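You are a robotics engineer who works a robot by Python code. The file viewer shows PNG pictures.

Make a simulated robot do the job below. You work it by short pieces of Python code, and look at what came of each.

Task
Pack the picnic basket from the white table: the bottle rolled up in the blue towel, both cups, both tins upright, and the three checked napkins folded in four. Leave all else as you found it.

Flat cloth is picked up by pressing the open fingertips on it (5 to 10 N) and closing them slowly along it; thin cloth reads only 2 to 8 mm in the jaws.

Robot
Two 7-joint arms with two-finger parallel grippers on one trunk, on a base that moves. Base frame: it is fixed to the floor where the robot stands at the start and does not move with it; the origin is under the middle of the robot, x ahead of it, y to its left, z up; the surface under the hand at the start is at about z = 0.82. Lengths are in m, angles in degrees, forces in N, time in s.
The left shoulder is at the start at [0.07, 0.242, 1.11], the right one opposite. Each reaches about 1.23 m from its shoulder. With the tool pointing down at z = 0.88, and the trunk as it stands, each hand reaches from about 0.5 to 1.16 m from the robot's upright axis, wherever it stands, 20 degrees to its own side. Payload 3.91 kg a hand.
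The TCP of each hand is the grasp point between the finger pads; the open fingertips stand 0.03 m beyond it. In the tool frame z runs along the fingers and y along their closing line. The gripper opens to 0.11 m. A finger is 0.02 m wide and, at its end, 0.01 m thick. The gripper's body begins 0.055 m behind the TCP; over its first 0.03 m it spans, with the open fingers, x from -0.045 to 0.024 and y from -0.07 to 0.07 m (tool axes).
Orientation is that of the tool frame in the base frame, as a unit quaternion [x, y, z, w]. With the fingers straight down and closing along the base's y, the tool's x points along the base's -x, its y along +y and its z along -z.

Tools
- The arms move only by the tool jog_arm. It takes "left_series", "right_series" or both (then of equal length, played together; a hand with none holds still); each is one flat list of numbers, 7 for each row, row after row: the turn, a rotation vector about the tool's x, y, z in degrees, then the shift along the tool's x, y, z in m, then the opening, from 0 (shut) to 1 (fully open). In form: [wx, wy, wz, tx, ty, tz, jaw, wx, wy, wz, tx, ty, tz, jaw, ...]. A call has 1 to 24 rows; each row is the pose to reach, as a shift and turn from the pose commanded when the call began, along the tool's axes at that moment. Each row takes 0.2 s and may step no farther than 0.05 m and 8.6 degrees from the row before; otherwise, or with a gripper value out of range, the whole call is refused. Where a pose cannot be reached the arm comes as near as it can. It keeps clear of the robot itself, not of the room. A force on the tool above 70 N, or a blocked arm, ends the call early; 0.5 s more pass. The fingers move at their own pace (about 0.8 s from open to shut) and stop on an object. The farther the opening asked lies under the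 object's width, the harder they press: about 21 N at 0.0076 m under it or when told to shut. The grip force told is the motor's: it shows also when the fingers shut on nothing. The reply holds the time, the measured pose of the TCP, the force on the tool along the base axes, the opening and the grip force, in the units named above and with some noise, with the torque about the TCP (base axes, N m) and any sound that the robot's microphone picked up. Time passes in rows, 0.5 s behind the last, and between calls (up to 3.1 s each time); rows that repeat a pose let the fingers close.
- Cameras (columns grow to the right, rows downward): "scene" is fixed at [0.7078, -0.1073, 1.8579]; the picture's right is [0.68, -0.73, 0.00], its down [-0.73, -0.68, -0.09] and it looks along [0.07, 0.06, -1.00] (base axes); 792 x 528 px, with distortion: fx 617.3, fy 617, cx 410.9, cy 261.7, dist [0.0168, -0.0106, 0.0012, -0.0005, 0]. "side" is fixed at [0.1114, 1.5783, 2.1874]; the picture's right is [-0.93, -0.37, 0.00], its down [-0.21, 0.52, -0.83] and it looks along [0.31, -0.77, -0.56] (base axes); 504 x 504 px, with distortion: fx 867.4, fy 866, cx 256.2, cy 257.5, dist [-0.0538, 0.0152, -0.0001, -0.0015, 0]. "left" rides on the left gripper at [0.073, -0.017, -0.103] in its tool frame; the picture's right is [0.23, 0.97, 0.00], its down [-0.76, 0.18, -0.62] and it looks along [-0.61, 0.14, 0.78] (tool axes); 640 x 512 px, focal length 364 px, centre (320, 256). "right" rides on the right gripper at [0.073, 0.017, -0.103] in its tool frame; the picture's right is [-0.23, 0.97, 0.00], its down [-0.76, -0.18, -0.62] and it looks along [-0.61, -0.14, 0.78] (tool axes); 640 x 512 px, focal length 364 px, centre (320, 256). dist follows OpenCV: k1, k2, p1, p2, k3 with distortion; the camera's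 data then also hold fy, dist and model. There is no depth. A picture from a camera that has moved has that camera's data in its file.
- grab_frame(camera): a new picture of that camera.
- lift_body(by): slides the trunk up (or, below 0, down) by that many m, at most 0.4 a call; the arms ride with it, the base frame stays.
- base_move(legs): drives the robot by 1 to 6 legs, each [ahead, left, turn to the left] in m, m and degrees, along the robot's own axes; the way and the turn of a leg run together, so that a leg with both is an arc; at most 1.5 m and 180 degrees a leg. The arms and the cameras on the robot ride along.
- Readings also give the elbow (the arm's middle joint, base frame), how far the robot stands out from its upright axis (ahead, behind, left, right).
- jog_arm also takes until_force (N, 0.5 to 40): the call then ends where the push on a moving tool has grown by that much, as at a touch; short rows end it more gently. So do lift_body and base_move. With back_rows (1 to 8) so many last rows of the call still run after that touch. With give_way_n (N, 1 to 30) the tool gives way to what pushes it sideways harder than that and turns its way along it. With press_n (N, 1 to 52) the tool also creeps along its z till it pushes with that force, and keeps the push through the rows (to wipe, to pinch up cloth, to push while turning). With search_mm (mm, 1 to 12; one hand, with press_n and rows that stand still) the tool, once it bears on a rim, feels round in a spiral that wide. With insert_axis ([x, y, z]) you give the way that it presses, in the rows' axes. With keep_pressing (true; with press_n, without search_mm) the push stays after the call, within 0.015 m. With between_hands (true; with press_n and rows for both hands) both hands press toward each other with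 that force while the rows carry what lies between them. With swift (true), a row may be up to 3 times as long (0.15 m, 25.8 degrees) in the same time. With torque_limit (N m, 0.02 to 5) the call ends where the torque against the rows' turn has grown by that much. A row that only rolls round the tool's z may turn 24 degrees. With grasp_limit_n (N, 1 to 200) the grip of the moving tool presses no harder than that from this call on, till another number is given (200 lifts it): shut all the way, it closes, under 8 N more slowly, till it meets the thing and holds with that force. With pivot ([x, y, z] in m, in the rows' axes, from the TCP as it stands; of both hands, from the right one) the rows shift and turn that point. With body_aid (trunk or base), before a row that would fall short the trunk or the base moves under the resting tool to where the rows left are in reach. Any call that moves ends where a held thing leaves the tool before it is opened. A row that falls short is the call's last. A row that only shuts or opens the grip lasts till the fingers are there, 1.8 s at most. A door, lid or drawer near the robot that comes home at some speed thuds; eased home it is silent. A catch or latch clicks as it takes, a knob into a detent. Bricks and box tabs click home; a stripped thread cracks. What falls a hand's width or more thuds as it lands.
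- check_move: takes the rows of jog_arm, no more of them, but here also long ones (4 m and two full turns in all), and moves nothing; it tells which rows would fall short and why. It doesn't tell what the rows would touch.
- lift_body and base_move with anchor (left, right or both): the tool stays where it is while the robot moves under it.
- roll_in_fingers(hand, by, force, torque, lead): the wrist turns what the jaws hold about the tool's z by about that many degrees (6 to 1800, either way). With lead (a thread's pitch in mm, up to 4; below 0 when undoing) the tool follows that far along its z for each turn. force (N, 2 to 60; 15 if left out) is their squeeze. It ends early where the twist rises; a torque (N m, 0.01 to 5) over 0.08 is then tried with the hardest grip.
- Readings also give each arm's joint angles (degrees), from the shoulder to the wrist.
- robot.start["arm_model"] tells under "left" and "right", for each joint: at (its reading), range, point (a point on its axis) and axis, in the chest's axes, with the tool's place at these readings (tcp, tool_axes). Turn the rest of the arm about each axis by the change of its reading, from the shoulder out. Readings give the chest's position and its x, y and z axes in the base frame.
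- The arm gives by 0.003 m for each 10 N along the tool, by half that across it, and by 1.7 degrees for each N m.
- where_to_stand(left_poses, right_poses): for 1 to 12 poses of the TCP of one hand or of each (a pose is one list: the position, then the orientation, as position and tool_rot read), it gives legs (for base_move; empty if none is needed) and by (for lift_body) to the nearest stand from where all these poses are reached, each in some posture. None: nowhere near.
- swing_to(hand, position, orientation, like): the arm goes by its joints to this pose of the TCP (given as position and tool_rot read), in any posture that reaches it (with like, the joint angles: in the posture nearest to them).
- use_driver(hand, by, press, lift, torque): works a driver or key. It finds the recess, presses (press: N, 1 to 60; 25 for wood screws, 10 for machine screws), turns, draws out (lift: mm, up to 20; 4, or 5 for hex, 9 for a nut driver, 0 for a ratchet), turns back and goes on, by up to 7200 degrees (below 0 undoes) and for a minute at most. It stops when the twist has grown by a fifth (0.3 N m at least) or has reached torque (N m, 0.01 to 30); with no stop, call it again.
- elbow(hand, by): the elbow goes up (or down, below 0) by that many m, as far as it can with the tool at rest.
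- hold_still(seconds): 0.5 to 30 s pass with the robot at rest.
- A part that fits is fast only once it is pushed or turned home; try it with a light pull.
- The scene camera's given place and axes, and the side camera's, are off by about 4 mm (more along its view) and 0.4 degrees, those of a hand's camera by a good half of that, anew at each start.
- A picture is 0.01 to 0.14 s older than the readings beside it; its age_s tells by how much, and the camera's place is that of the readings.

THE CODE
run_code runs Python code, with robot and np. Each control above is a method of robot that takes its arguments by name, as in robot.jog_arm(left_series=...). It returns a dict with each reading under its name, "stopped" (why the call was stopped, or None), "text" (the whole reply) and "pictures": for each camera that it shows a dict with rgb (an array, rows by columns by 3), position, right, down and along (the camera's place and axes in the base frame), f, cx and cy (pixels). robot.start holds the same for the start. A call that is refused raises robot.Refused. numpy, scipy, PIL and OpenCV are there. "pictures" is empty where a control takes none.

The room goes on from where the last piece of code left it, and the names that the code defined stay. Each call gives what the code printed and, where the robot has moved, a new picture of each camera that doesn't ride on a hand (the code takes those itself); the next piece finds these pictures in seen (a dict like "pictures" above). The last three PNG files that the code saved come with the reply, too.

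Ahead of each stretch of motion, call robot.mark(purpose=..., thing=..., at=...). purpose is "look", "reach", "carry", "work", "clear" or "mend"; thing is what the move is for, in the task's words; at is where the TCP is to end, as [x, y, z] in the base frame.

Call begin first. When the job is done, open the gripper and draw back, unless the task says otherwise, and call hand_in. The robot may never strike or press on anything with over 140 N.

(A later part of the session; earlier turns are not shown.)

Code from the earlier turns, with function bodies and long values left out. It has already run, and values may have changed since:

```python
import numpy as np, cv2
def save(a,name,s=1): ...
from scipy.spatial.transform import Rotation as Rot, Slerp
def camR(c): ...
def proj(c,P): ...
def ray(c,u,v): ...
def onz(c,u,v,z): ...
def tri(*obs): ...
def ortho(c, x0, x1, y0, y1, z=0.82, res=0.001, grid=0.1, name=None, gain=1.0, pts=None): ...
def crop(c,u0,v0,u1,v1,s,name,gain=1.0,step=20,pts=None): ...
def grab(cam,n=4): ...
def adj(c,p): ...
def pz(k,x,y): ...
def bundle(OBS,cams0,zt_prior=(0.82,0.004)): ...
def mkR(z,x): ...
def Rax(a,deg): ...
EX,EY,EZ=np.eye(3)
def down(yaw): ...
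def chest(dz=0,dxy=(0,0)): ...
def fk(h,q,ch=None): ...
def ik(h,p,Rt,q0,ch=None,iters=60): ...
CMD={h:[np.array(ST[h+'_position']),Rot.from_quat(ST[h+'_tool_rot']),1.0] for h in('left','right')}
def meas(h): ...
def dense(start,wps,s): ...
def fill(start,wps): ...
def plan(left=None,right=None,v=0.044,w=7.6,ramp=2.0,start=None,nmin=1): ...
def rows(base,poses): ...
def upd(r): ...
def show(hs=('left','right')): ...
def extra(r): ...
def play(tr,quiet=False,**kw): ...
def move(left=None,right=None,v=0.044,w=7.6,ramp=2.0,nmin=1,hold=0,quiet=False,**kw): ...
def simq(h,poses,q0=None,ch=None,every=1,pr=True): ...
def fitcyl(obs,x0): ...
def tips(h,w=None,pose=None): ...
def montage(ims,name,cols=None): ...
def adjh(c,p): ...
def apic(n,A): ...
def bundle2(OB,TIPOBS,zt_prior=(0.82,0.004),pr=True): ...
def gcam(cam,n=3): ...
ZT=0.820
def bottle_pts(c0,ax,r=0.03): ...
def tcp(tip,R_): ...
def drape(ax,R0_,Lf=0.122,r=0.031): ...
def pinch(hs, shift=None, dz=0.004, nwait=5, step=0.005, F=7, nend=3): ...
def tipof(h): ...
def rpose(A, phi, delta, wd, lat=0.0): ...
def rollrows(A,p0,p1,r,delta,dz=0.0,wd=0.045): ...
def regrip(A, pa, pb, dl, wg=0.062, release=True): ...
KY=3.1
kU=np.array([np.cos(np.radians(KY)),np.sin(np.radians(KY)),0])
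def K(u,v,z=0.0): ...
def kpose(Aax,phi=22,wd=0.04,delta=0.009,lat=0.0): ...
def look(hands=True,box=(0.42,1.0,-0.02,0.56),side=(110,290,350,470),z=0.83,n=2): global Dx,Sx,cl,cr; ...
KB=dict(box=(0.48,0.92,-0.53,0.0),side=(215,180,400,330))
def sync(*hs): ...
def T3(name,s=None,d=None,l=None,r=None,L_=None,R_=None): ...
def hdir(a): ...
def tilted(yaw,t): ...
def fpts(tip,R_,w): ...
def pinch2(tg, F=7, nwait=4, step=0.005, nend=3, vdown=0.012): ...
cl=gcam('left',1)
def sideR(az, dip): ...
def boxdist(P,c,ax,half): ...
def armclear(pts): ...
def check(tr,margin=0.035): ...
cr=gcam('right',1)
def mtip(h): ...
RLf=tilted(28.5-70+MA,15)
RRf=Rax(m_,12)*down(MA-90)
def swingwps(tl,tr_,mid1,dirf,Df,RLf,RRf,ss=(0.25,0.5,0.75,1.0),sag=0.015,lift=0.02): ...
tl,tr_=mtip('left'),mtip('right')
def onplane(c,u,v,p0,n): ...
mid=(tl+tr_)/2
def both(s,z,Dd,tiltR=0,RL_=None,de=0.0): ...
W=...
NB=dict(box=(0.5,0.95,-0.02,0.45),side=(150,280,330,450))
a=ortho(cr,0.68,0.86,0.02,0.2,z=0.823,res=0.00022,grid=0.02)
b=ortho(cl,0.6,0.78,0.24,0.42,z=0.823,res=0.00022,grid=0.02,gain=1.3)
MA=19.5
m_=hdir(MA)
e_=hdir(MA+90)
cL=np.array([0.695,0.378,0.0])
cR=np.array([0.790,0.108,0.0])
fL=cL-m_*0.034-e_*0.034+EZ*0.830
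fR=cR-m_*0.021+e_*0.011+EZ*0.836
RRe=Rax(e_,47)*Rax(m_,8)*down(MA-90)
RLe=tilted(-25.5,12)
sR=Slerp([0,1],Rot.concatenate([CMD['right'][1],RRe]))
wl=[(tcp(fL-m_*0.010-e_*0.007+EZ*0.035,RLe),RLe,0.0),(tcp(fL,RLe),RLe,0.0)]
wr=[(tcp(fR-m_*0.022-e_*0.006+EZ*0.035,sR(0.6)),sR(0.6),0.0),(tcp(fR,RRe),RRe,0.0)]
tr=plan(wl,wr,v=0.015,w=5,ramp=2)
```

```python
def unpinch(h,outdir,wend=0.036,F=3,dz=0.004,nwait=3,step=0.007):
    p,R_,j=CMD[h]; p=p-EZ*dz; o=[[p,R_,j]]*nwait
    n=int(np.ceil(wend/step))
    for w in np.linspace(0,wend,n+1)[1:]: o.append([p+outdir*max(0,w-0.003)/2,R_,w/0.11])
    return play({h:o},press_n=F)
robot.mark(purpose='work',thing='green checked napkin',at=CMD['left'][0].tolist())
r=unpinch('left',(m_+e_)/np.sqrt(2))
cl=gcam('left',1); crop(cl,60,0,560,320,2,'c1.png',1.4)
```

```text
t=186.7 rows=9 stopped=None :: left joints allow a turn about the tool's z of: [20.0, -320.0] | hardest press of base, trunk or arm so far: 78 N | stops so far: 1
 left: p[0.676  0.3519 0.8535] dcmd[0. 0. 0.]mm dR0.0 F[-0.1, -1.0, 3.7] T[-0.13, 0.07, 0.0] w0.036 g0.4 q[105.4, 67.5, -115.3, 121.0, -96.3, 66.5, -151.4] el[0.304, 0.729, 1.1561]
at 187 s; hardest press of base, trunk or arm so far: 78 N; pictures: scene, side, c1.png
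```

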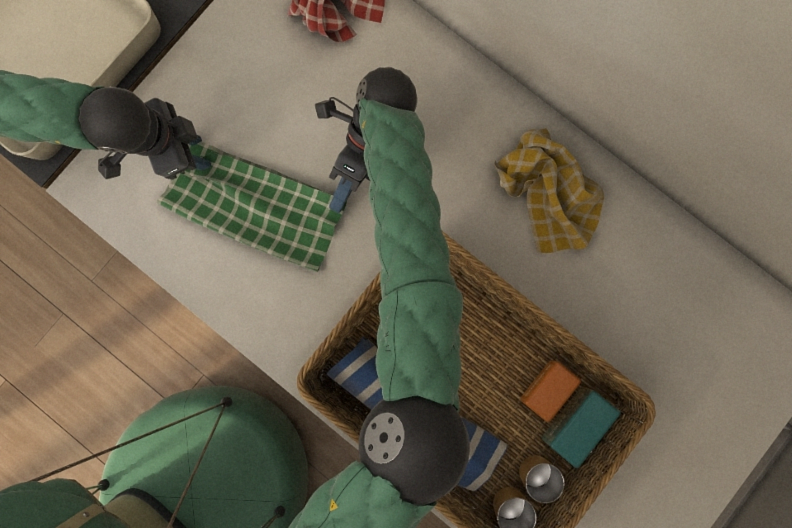

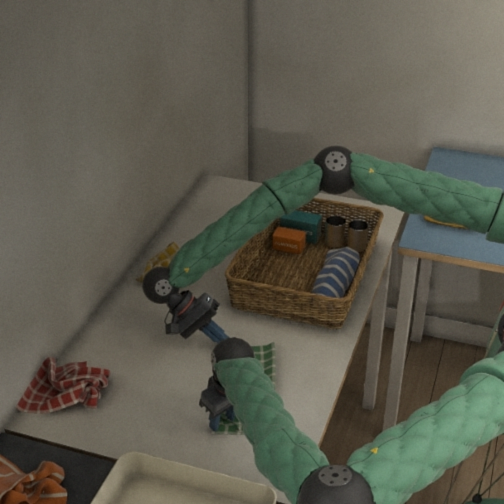

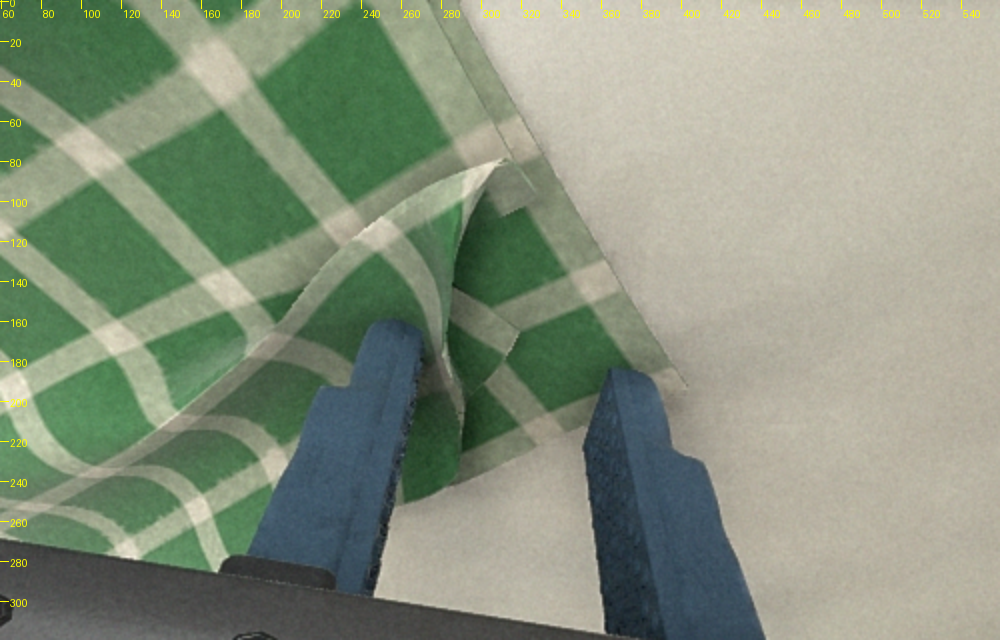

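```python
pR,RR_,_=CMD['right']; zr=RR_.apply([0,0,1]); up=np.cross(zr,e_); up=up*np.sign(up[2])
o=[[pR+up*0.002,RR_,0.006/0.11],[pR+up*0.005,RR_,0.013/0.11],[pR+up*0.006-zr*0.004,RR_,0.016/0.11]]
ctr=np.array([0.683,0.223,ZT+0.004]); Rm=down(MA)
t=plan(right=[(pR+up*0.004-zr*0.03+m_*0.008,RR_,0.18),(np.array([0.785,0.145,0.95]),Rax(e_,22)*down(-42),0.3),(tcp(ctr+EZ*0.075,Rm),Rm,0.045/0.11)],start={'right':o[-1]},v=0.03,w=7.5,ramp=1.5)['right']
Rrows=o+t
pL,RL_,jl=CMD['left']
Lrows=plan(left=[(pL+EZ*0.05,),(np.array([0.78,0.40,1.0]),tilted(-12,12),0.6),(np.array([0.93,0.40,1.02]),tilted(0,10),0.8)],nmin=len(Rrows))['left']
tr={'left':Lrows,'right':Rrows}; check(tr)
robot.mark(purpose='clear',thing='green checked napkin',at=Rrows[-1][0].tolist())
play(tr); look(**NB,z=0.825)
```

```text
20 rows; every row is in reach  [left: clear 0.091 from tray at row 0, lowest elbow 1.15, end q[ 109.   47. -110.   80.  -82.   79. -149.]] [right: clear 0.054 from table at row 0, lowest elbow 1.18, end q[ 112.    3. -114.   94.  -68.   67. -118.]]
t=191.2 rows=20 stopped=None :: left joints allow a turn about the tool's z of: [20.0, -330.0] | right joints allow a turn about the tool's z of: [210.0, -50.0] | hardest press of base, trunk or arm so far: 78 N | stops so far: 1
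 left: p[0.9299 0.3983 1.0202] dcmd[-0.1 -1.7  0.2]mm dR0.5 F[0.0, 0.5, -0.1] T[-0.06, 0.0, -0.01] w0.0877 g0.0 q[110.1, 48.0, -109.5, 81.9, -82.4, 79.0, -148.2] el[0.439, 0.621, 1.23]
 right: p[0.6841 0.223  0.9287] dcmd[ 1.1  0.  -0.3]mm dR0.2 F[-0.1, 0.2, -0.2] T[-0.02, -0.03, -0.01] w0.0449 g0.1 q[112.4, 3.5, -113.1, 94.9, -68.3, 67.8, -116.8] el[0.577, -0.242, 1.3]
at 191 s; hardest press of base, trunk or arm so far: 78 N; pictures: scene, side, a.png, b.png
```

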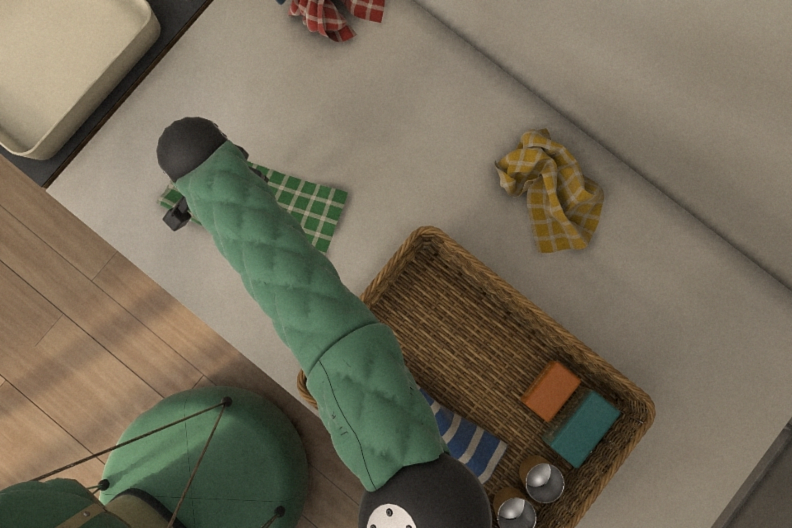

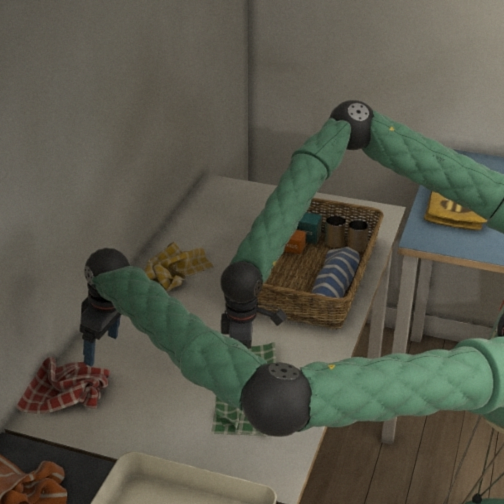

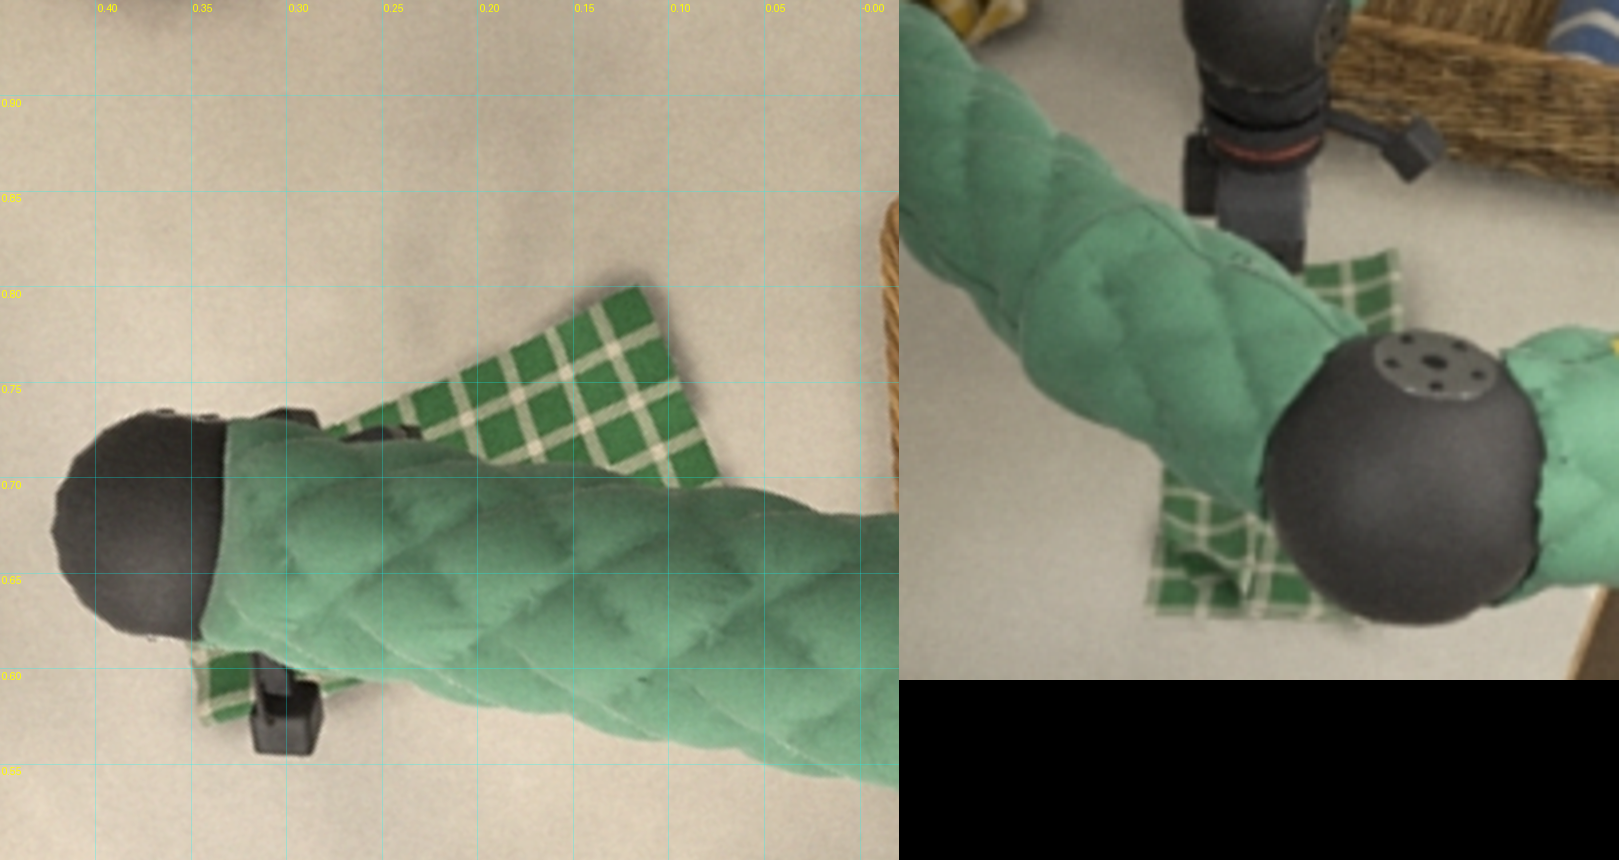

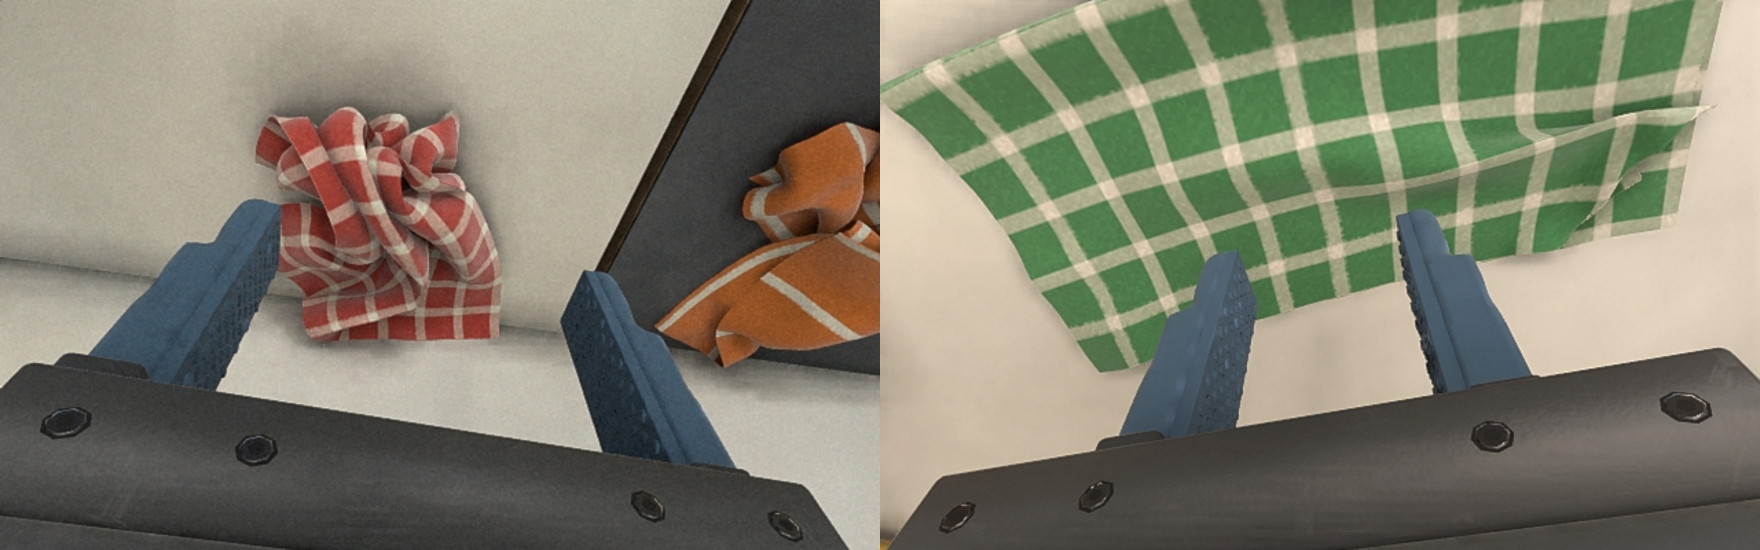

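```python
Lred=gcam('left',4); cr=gcam('right',2)
ortho(cr,0.55,0.83,0.03,0.41,z=0.826,res=0.0003,grid=0.02,name='c1.png',pts=[ctr])
Sx=gcam('scene',2); ortho(Sx,0.48,0.92,-0.53,0.02,z=0.83,res=0.0005,grid=0.05,gain=1.5,name='c2.png',pts=[K(u,v) for u in(-0.138,0,0.138) for v in(-0.206,0,0.206)])
```

```text
at 191 s; hardest press of base, trunk or arm so far: 78 N; pictures: c1.png, c2.png
```

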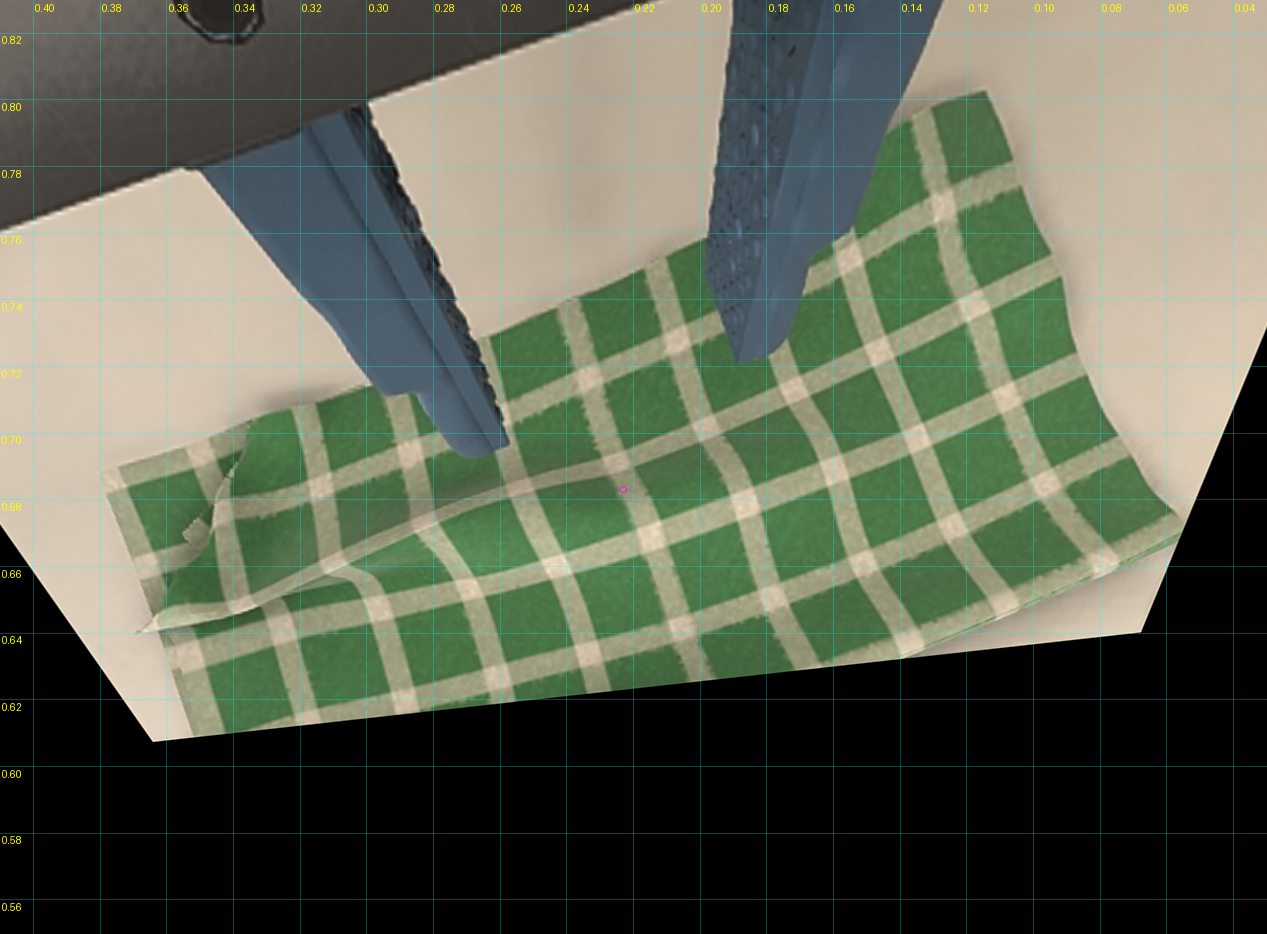

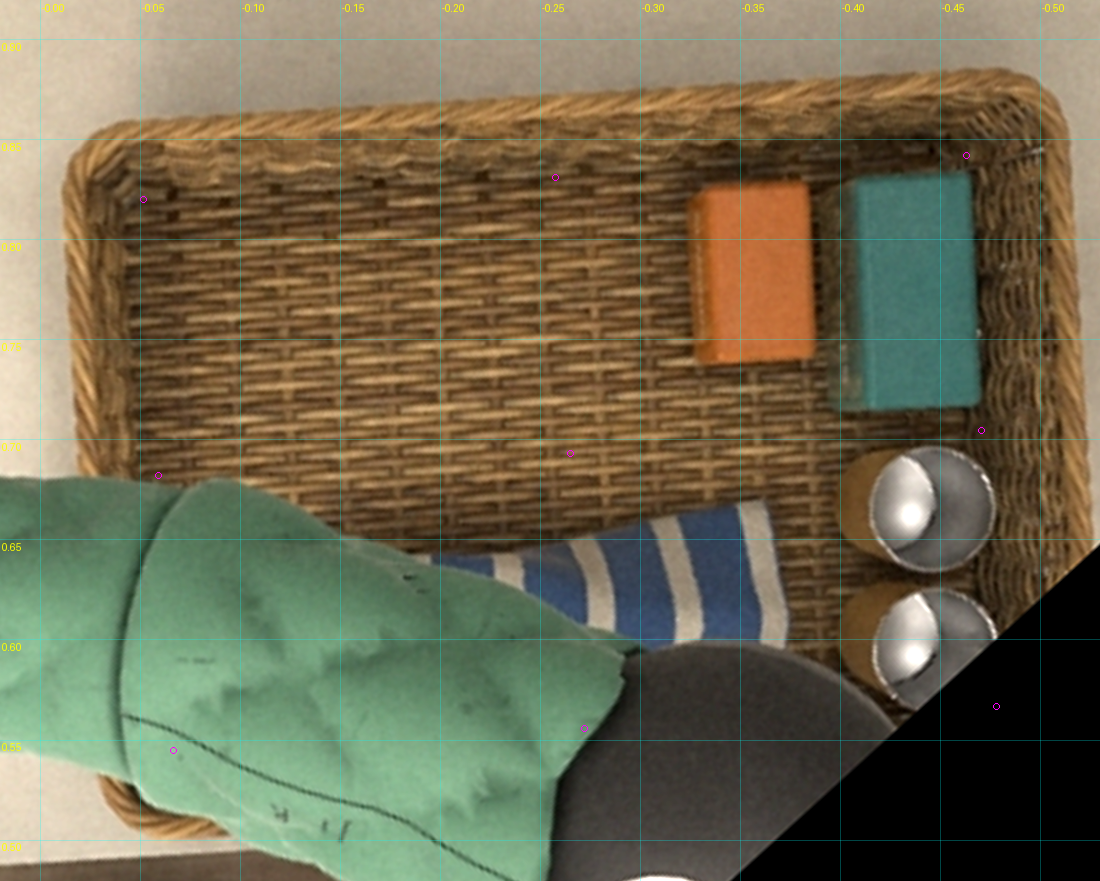

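```python
Kc=np.array([0.6925,-0.256,0.828])
sync('right'); ctr=np.array([0.679,0.2205,ZT+0.004])
robot.mark(purpose='reach',thing='green checked napkin',at=tcp(ctr,Rm).tolist())
r=pinch2({'right':(ctr,np.zeros(3))},F=8,vdown=0.02,nwait=5)
cr=gcam('right',1); crop(cr,60,0,580,340,2,'c1.png',1.1)
```

```text
t=201.2 rows=15 stopped=None :: right joints allow a turn about the tool's z of: [220.0, -50.0] | hardest press of base, trunk or arm so far: 78 N | stops so far: 1
 right: p[0.6791 0.2208 0.8515] dcmd[0. 0. 0.]mm dR0.0 F[-1.5, -0.8, 8.3] T[-0.02, -0.01, -0.01] w0.0043 g3.8 q[108.5, 2.0, -117.2, 95.1, -72.4, 63.2, -114.7] el[0.589, -0.228, 1.264]
at 201 s; hardest press of base, trunk or arm so far: 78 N; pictures: scene, side, c1.png
```

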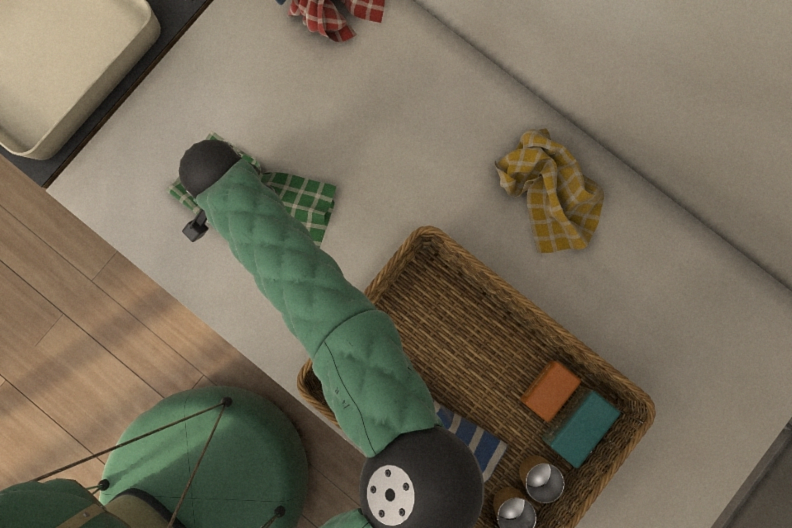

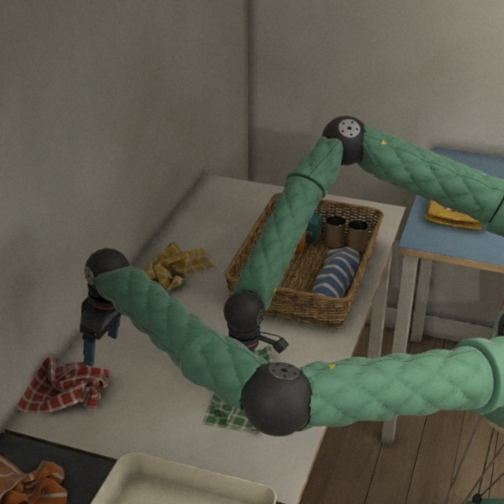

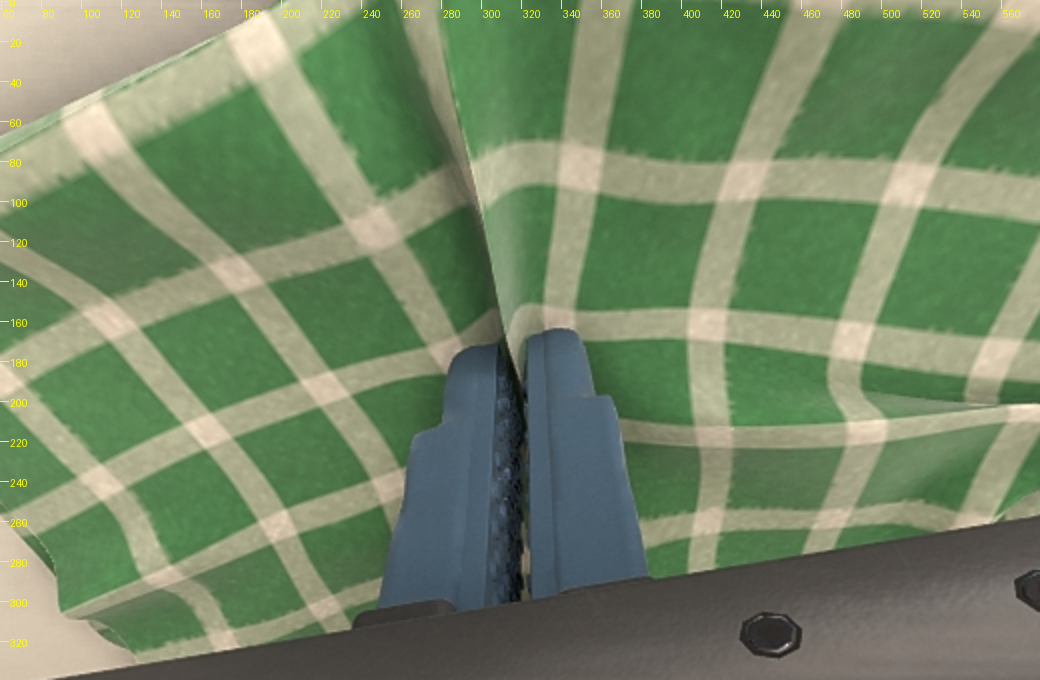

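```python
p0=CMD['right'][0].copy()
tr=plan(right=[(p0+EZ*0.12,),(np.array([0.70,0.17,1.11]),down(13))],v=0.022,ramp=3); check(tr)
robot.mark(purpose='work',thing='green checked napkin',at=tr['right'][-1][0].tolist())
play(tr); look(box=(0.5,0.95,-0.02,0.45),side=(170,230,350,400),z=0.95)
```

```text
16 rows; every row is in reach  [right: clear 0.113 from table at row 0, lowest elbow 1.26, end q[ 121.   10. -108.   93.  -59.   79. -119.]]
t=204.9 rows=16 stopped=None :: right joints allow a turn about the tool's z of: [320.0, -60.0] | hardest press of base, trunk or arm so far: 78 N | stops so far: 1
 right: p[0.6995 0.1688 1.1068] dcmd[-0.5 -1.2 -3.2]mm dR0.5 F[-0.5, 0.2, -0.5] T[-0.04, -0.07, 0.0] w0.002 g20.5 q[122.1, 10.5, -107.2, 94.1, -59.2, 78.3, -117.7] el[0.532, -0.306, 1.384]
at 206 s; hardest press of base, trunk or arm so far: 78 N; pictures: scene, side, a.png, b.png
```

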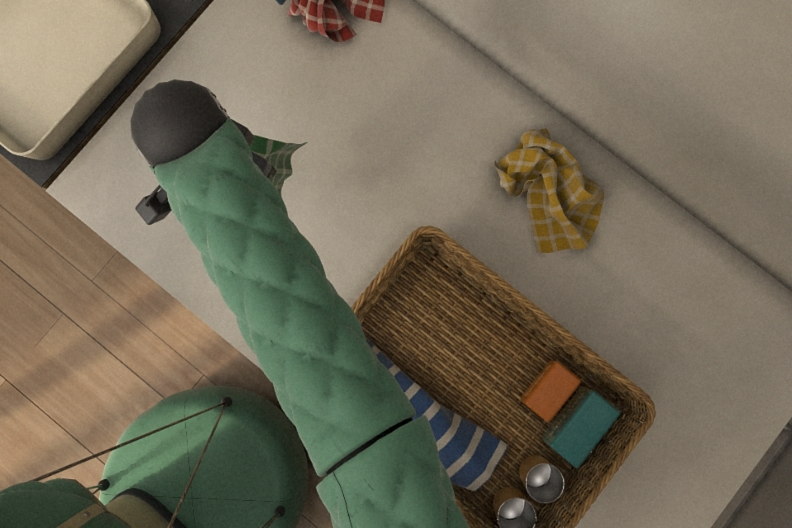

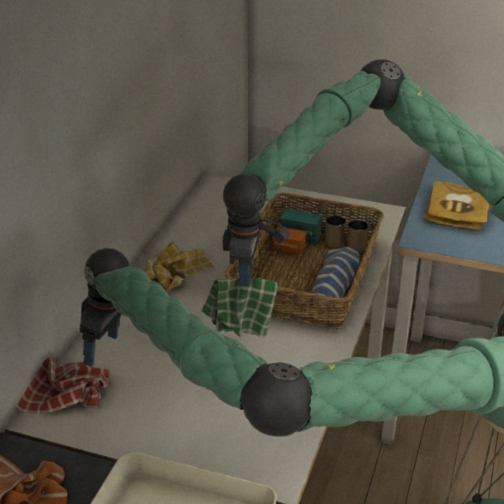

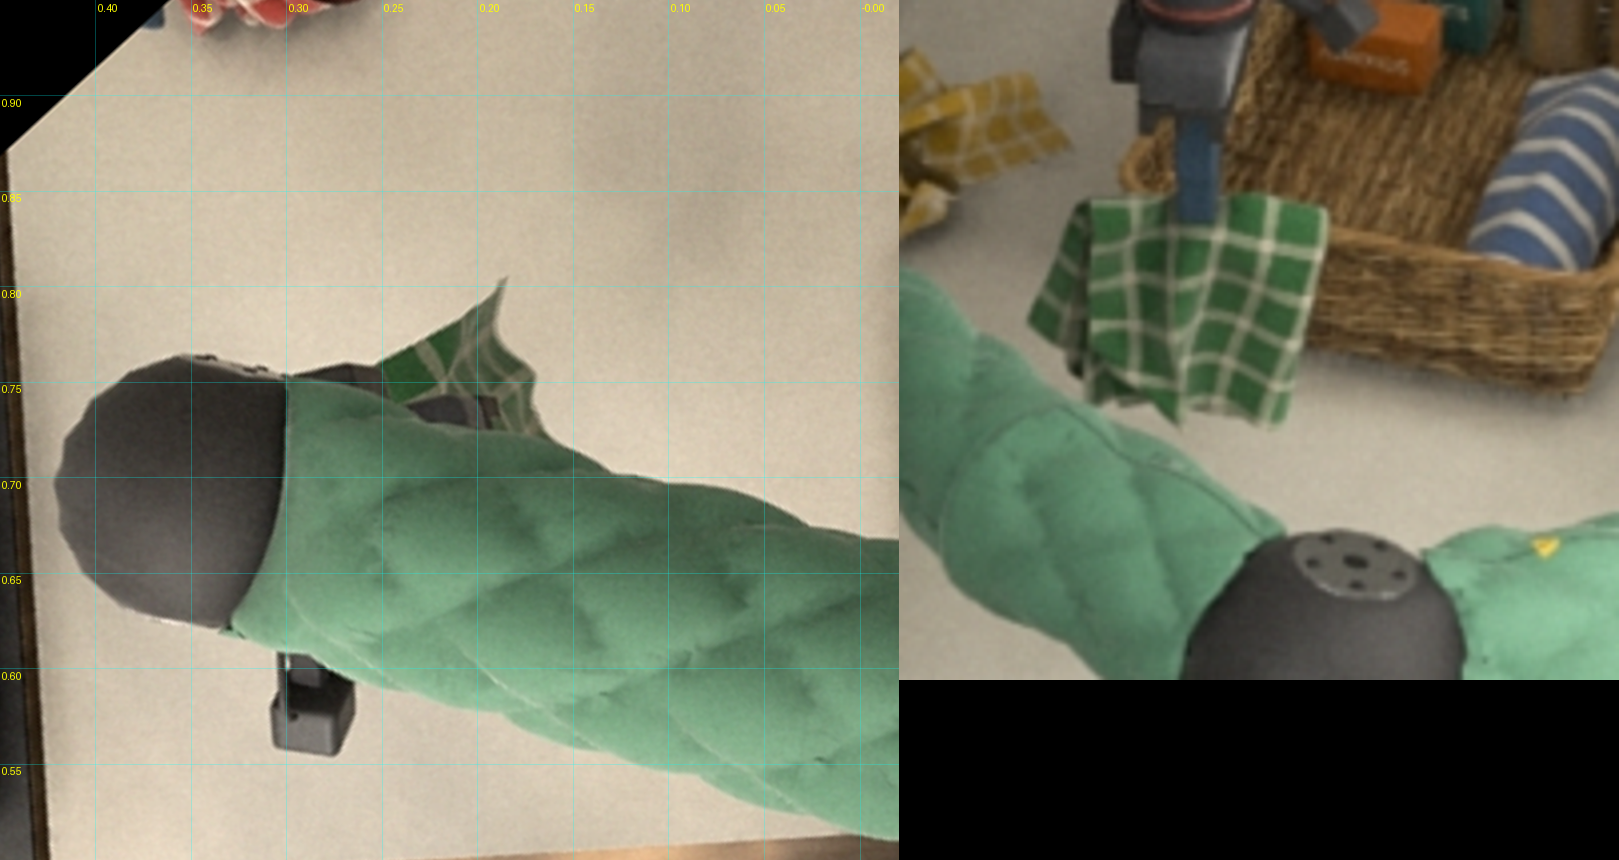

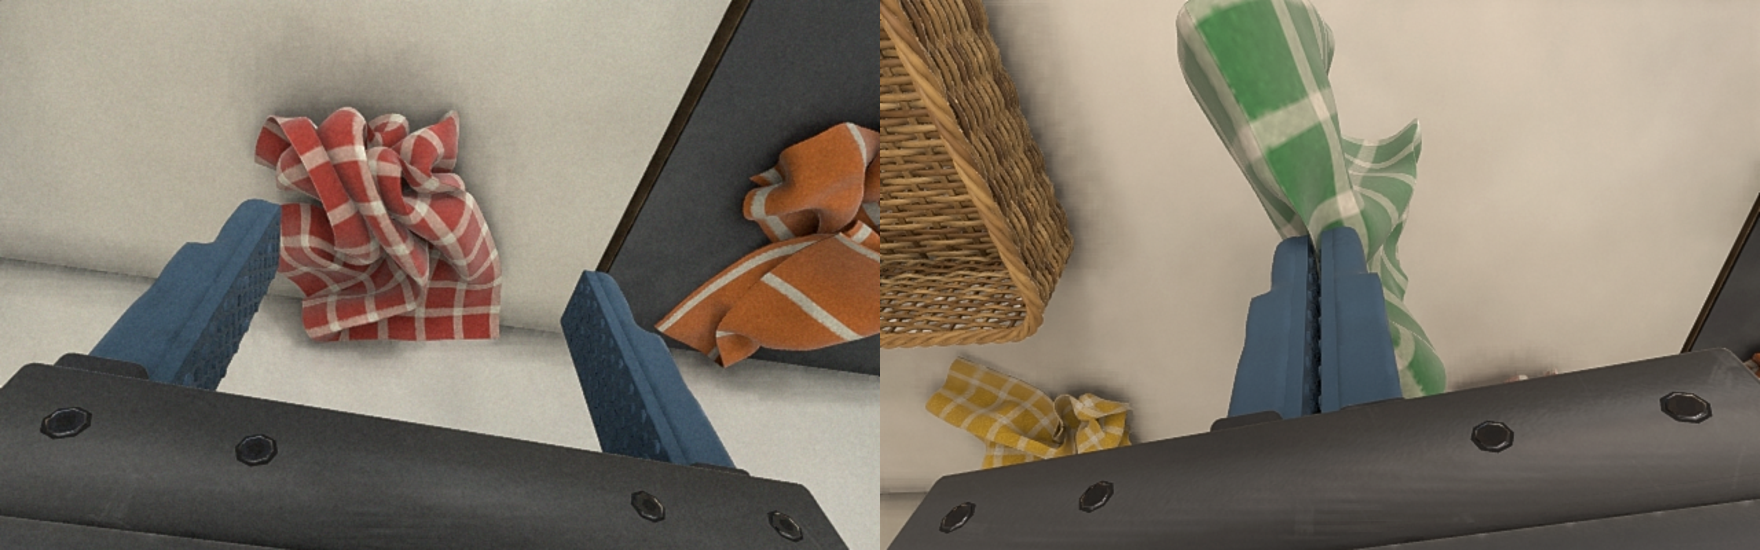

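```python
Dx=gcam('side',5); t_=mtip('right'); print(t_)
crop(Dx,190,260,295,350,12,'c1.png',1.6,step=10)
for u,v in[(263,336),(240,337),(218,331),(202,310),(277,282),(217,280)]: print((u,v),onplane(Dx,u,v,t_,hdir(103)))
```

```text
[0.6995 0.1689 1.0768]
(263, 336) [0.6596 0.1596 0.9305]
(240, 337) [0.7112 0.1716 0.9208]
(218, 331) [0.7607 0.183  0.932 ]
(202, 310) [0.795  0.1909 0.9885]
(277, 282) [0.6307 0.153  1.0855]
(217, 280) [0.7595 0.1827 1.076 ]
at 206 s; hardest press of base, trunk or arm so far: 78 N; pictures: c1.png
```

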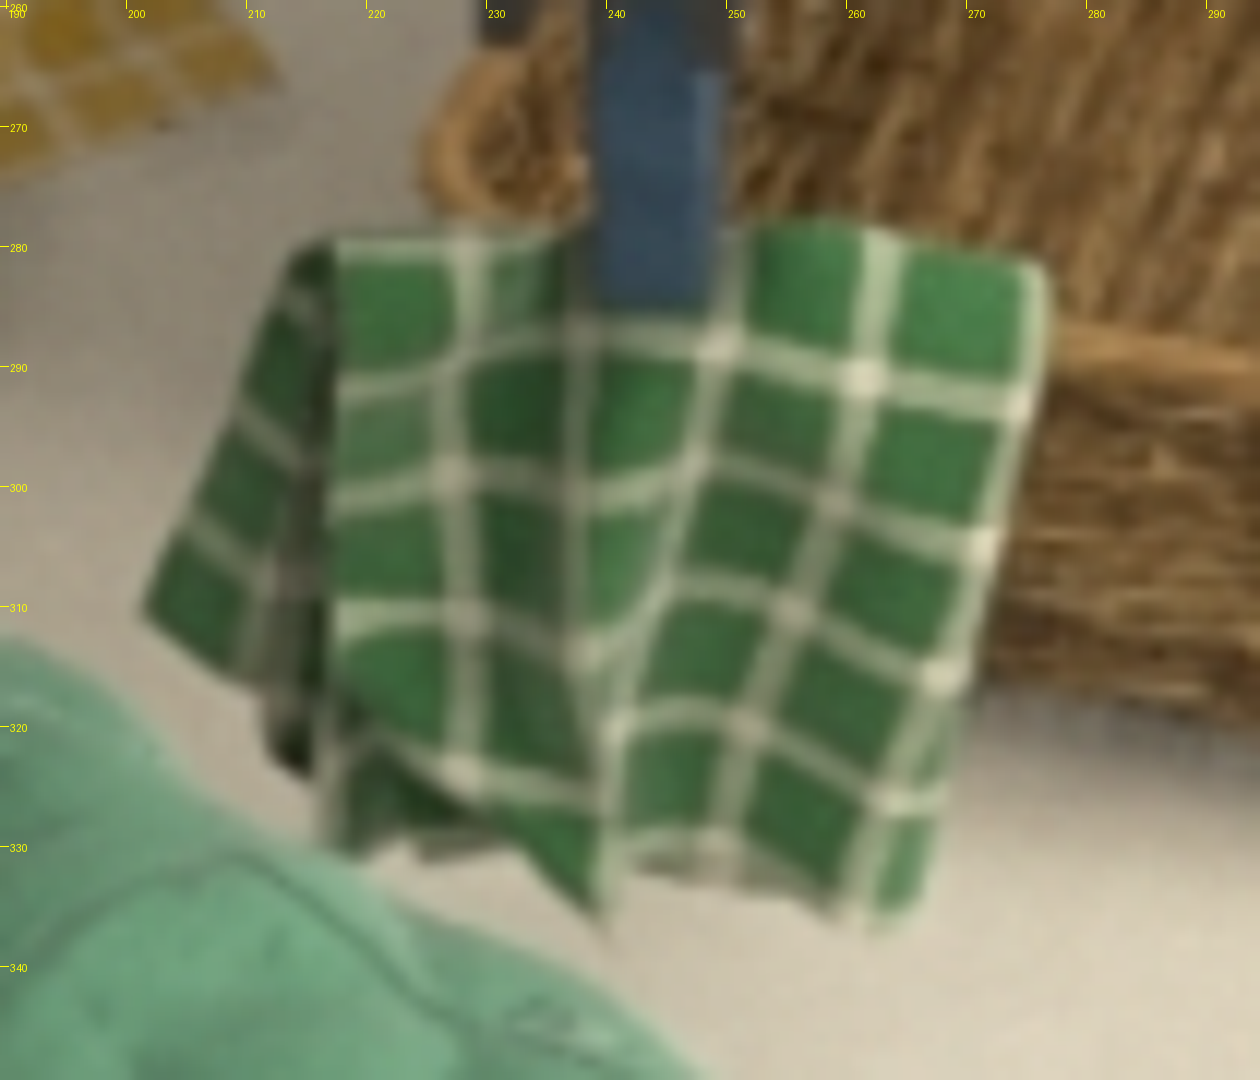

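```python
sync('right')
def kt(u,v,z,tilt,j=0.0):
    R_=Rax(kU,tilt)*down(KY); return (tcp(K(u,v,z),R_),R_,j)
print(kt(0,0,0,30)[1].apply([0,0,1]))
u0=0.040
wr=[(np.array([0.715,0.07,1.135]),down(8),0.0),kt(u0,0.185,0.265,0),kt(u0,0.180,0.19,0),kt(u0,0.176,0.142,3)]
tr1=plan(right=wr,v=0.03,ramp=2.5)
wr2=[kt(u0,0.135,0.108,14),kt(u0,0.09,0.066,27),kt(u0,0.047,0.018,37)]
tr=plan(right=wr+wr2,v=0.024,w=5,ramp=2.5); check(tr)
robot.mark(purpose='carry',thing='green checked napkin',at=wr2[-1][0].tolist())
play(tr)
KB=dict(box=(0.52,0.9,-0.42,0.02),side=(215,190,385,330))
look(**KB,z=0.835)
```

```text
[-0.027   0.4993 -0.866 ]
27 rows; every row is in reach  [right: clear 0.032 from basket at row 26, lowest elbow 1.15, end q[  99.   58. -111.  107.  -57.   52. -150.]]
Traceback (most recent call last):
  File "code63", line 10, in <module>
    tr=plan(right=wr+wr2,v=0.024,w=5,ramp=2.5); check(tr)
                                                ~~~~~^^^^
  File "code48", line 25, in check
    if not ok: raise RuntimeError('check failed')
               ^^^^^^^^^^^^^^^^^^^^^^^^^^^^^^^^^^
RuntimeError: check failed
at 206 s; hardest press of base, trunk or arm so far: 78 N; pictures: scene, side
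```

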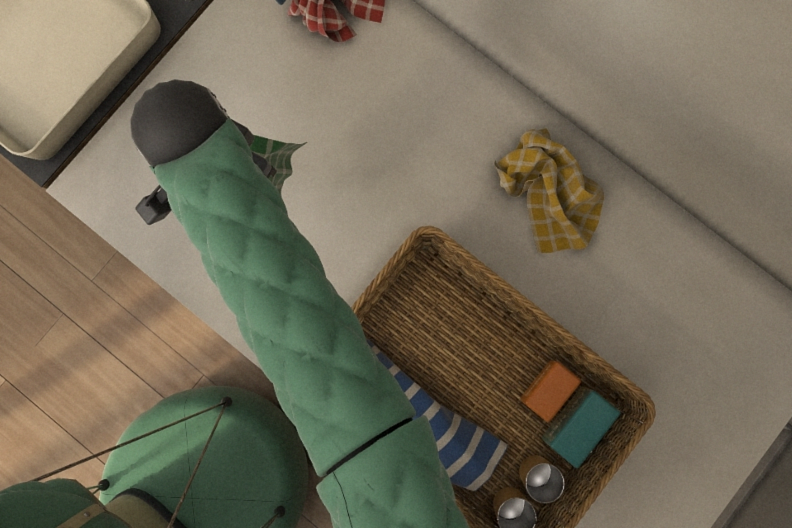

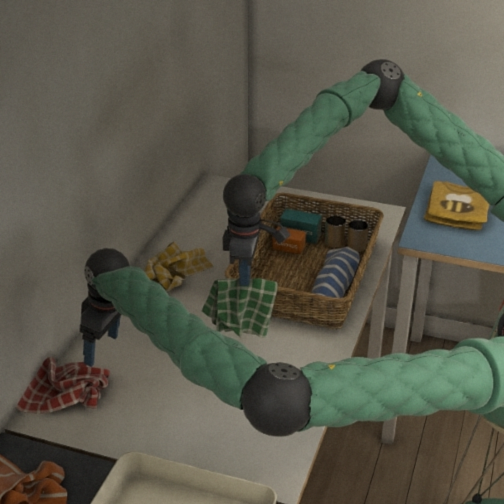

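```python
check(tr,0.025)
robot.mark(purpose='carry',thing='green checked napkin',at=wr2[-1][0].tolist())
play(tr)
KB=dict(box=(0.52,0.9,-0.42,0.02),side=(215,190,385,330))
look(**KB,z=0.835)
```

```text
27 rows; every row is in reach  [right: clear 0.032 from basket at row 26, lowest elbow 1.15, end q[  99.   58. -111.  107.  -57.   52. -150.]]
t=209.5 rows=14 stopped=None :: right joints allow a turn about the tool's z of: [310.0, -50.0] | hardest press of base, trunk or arm so far: 78 N | stops so far: 1
t=213.3 rows=13 stopped=None :: right joints allow a turn about the tool's z of: [340.0, -20.0] | hardest press of base, trunk or arm so far: 78 N | stops so far: 1
 right: p[ 0.7321 -0.224   0.8676] dcmd[ 1.2239  0.9337 -2.3591]mm dR0.4 F[-0.4, 0.3, -0.4] T[0.02, -0.08, -0.07] w0.002 g21.0 q[99.0, 58.0, -110.4, 108.3, -57.8, 52.0, -148.7] el[0.384, -0.683, 1.144]
at 213 s; hardest press of base, trunk or arm so far: 78 N; pictures: scene, side, a.png, b.png
```

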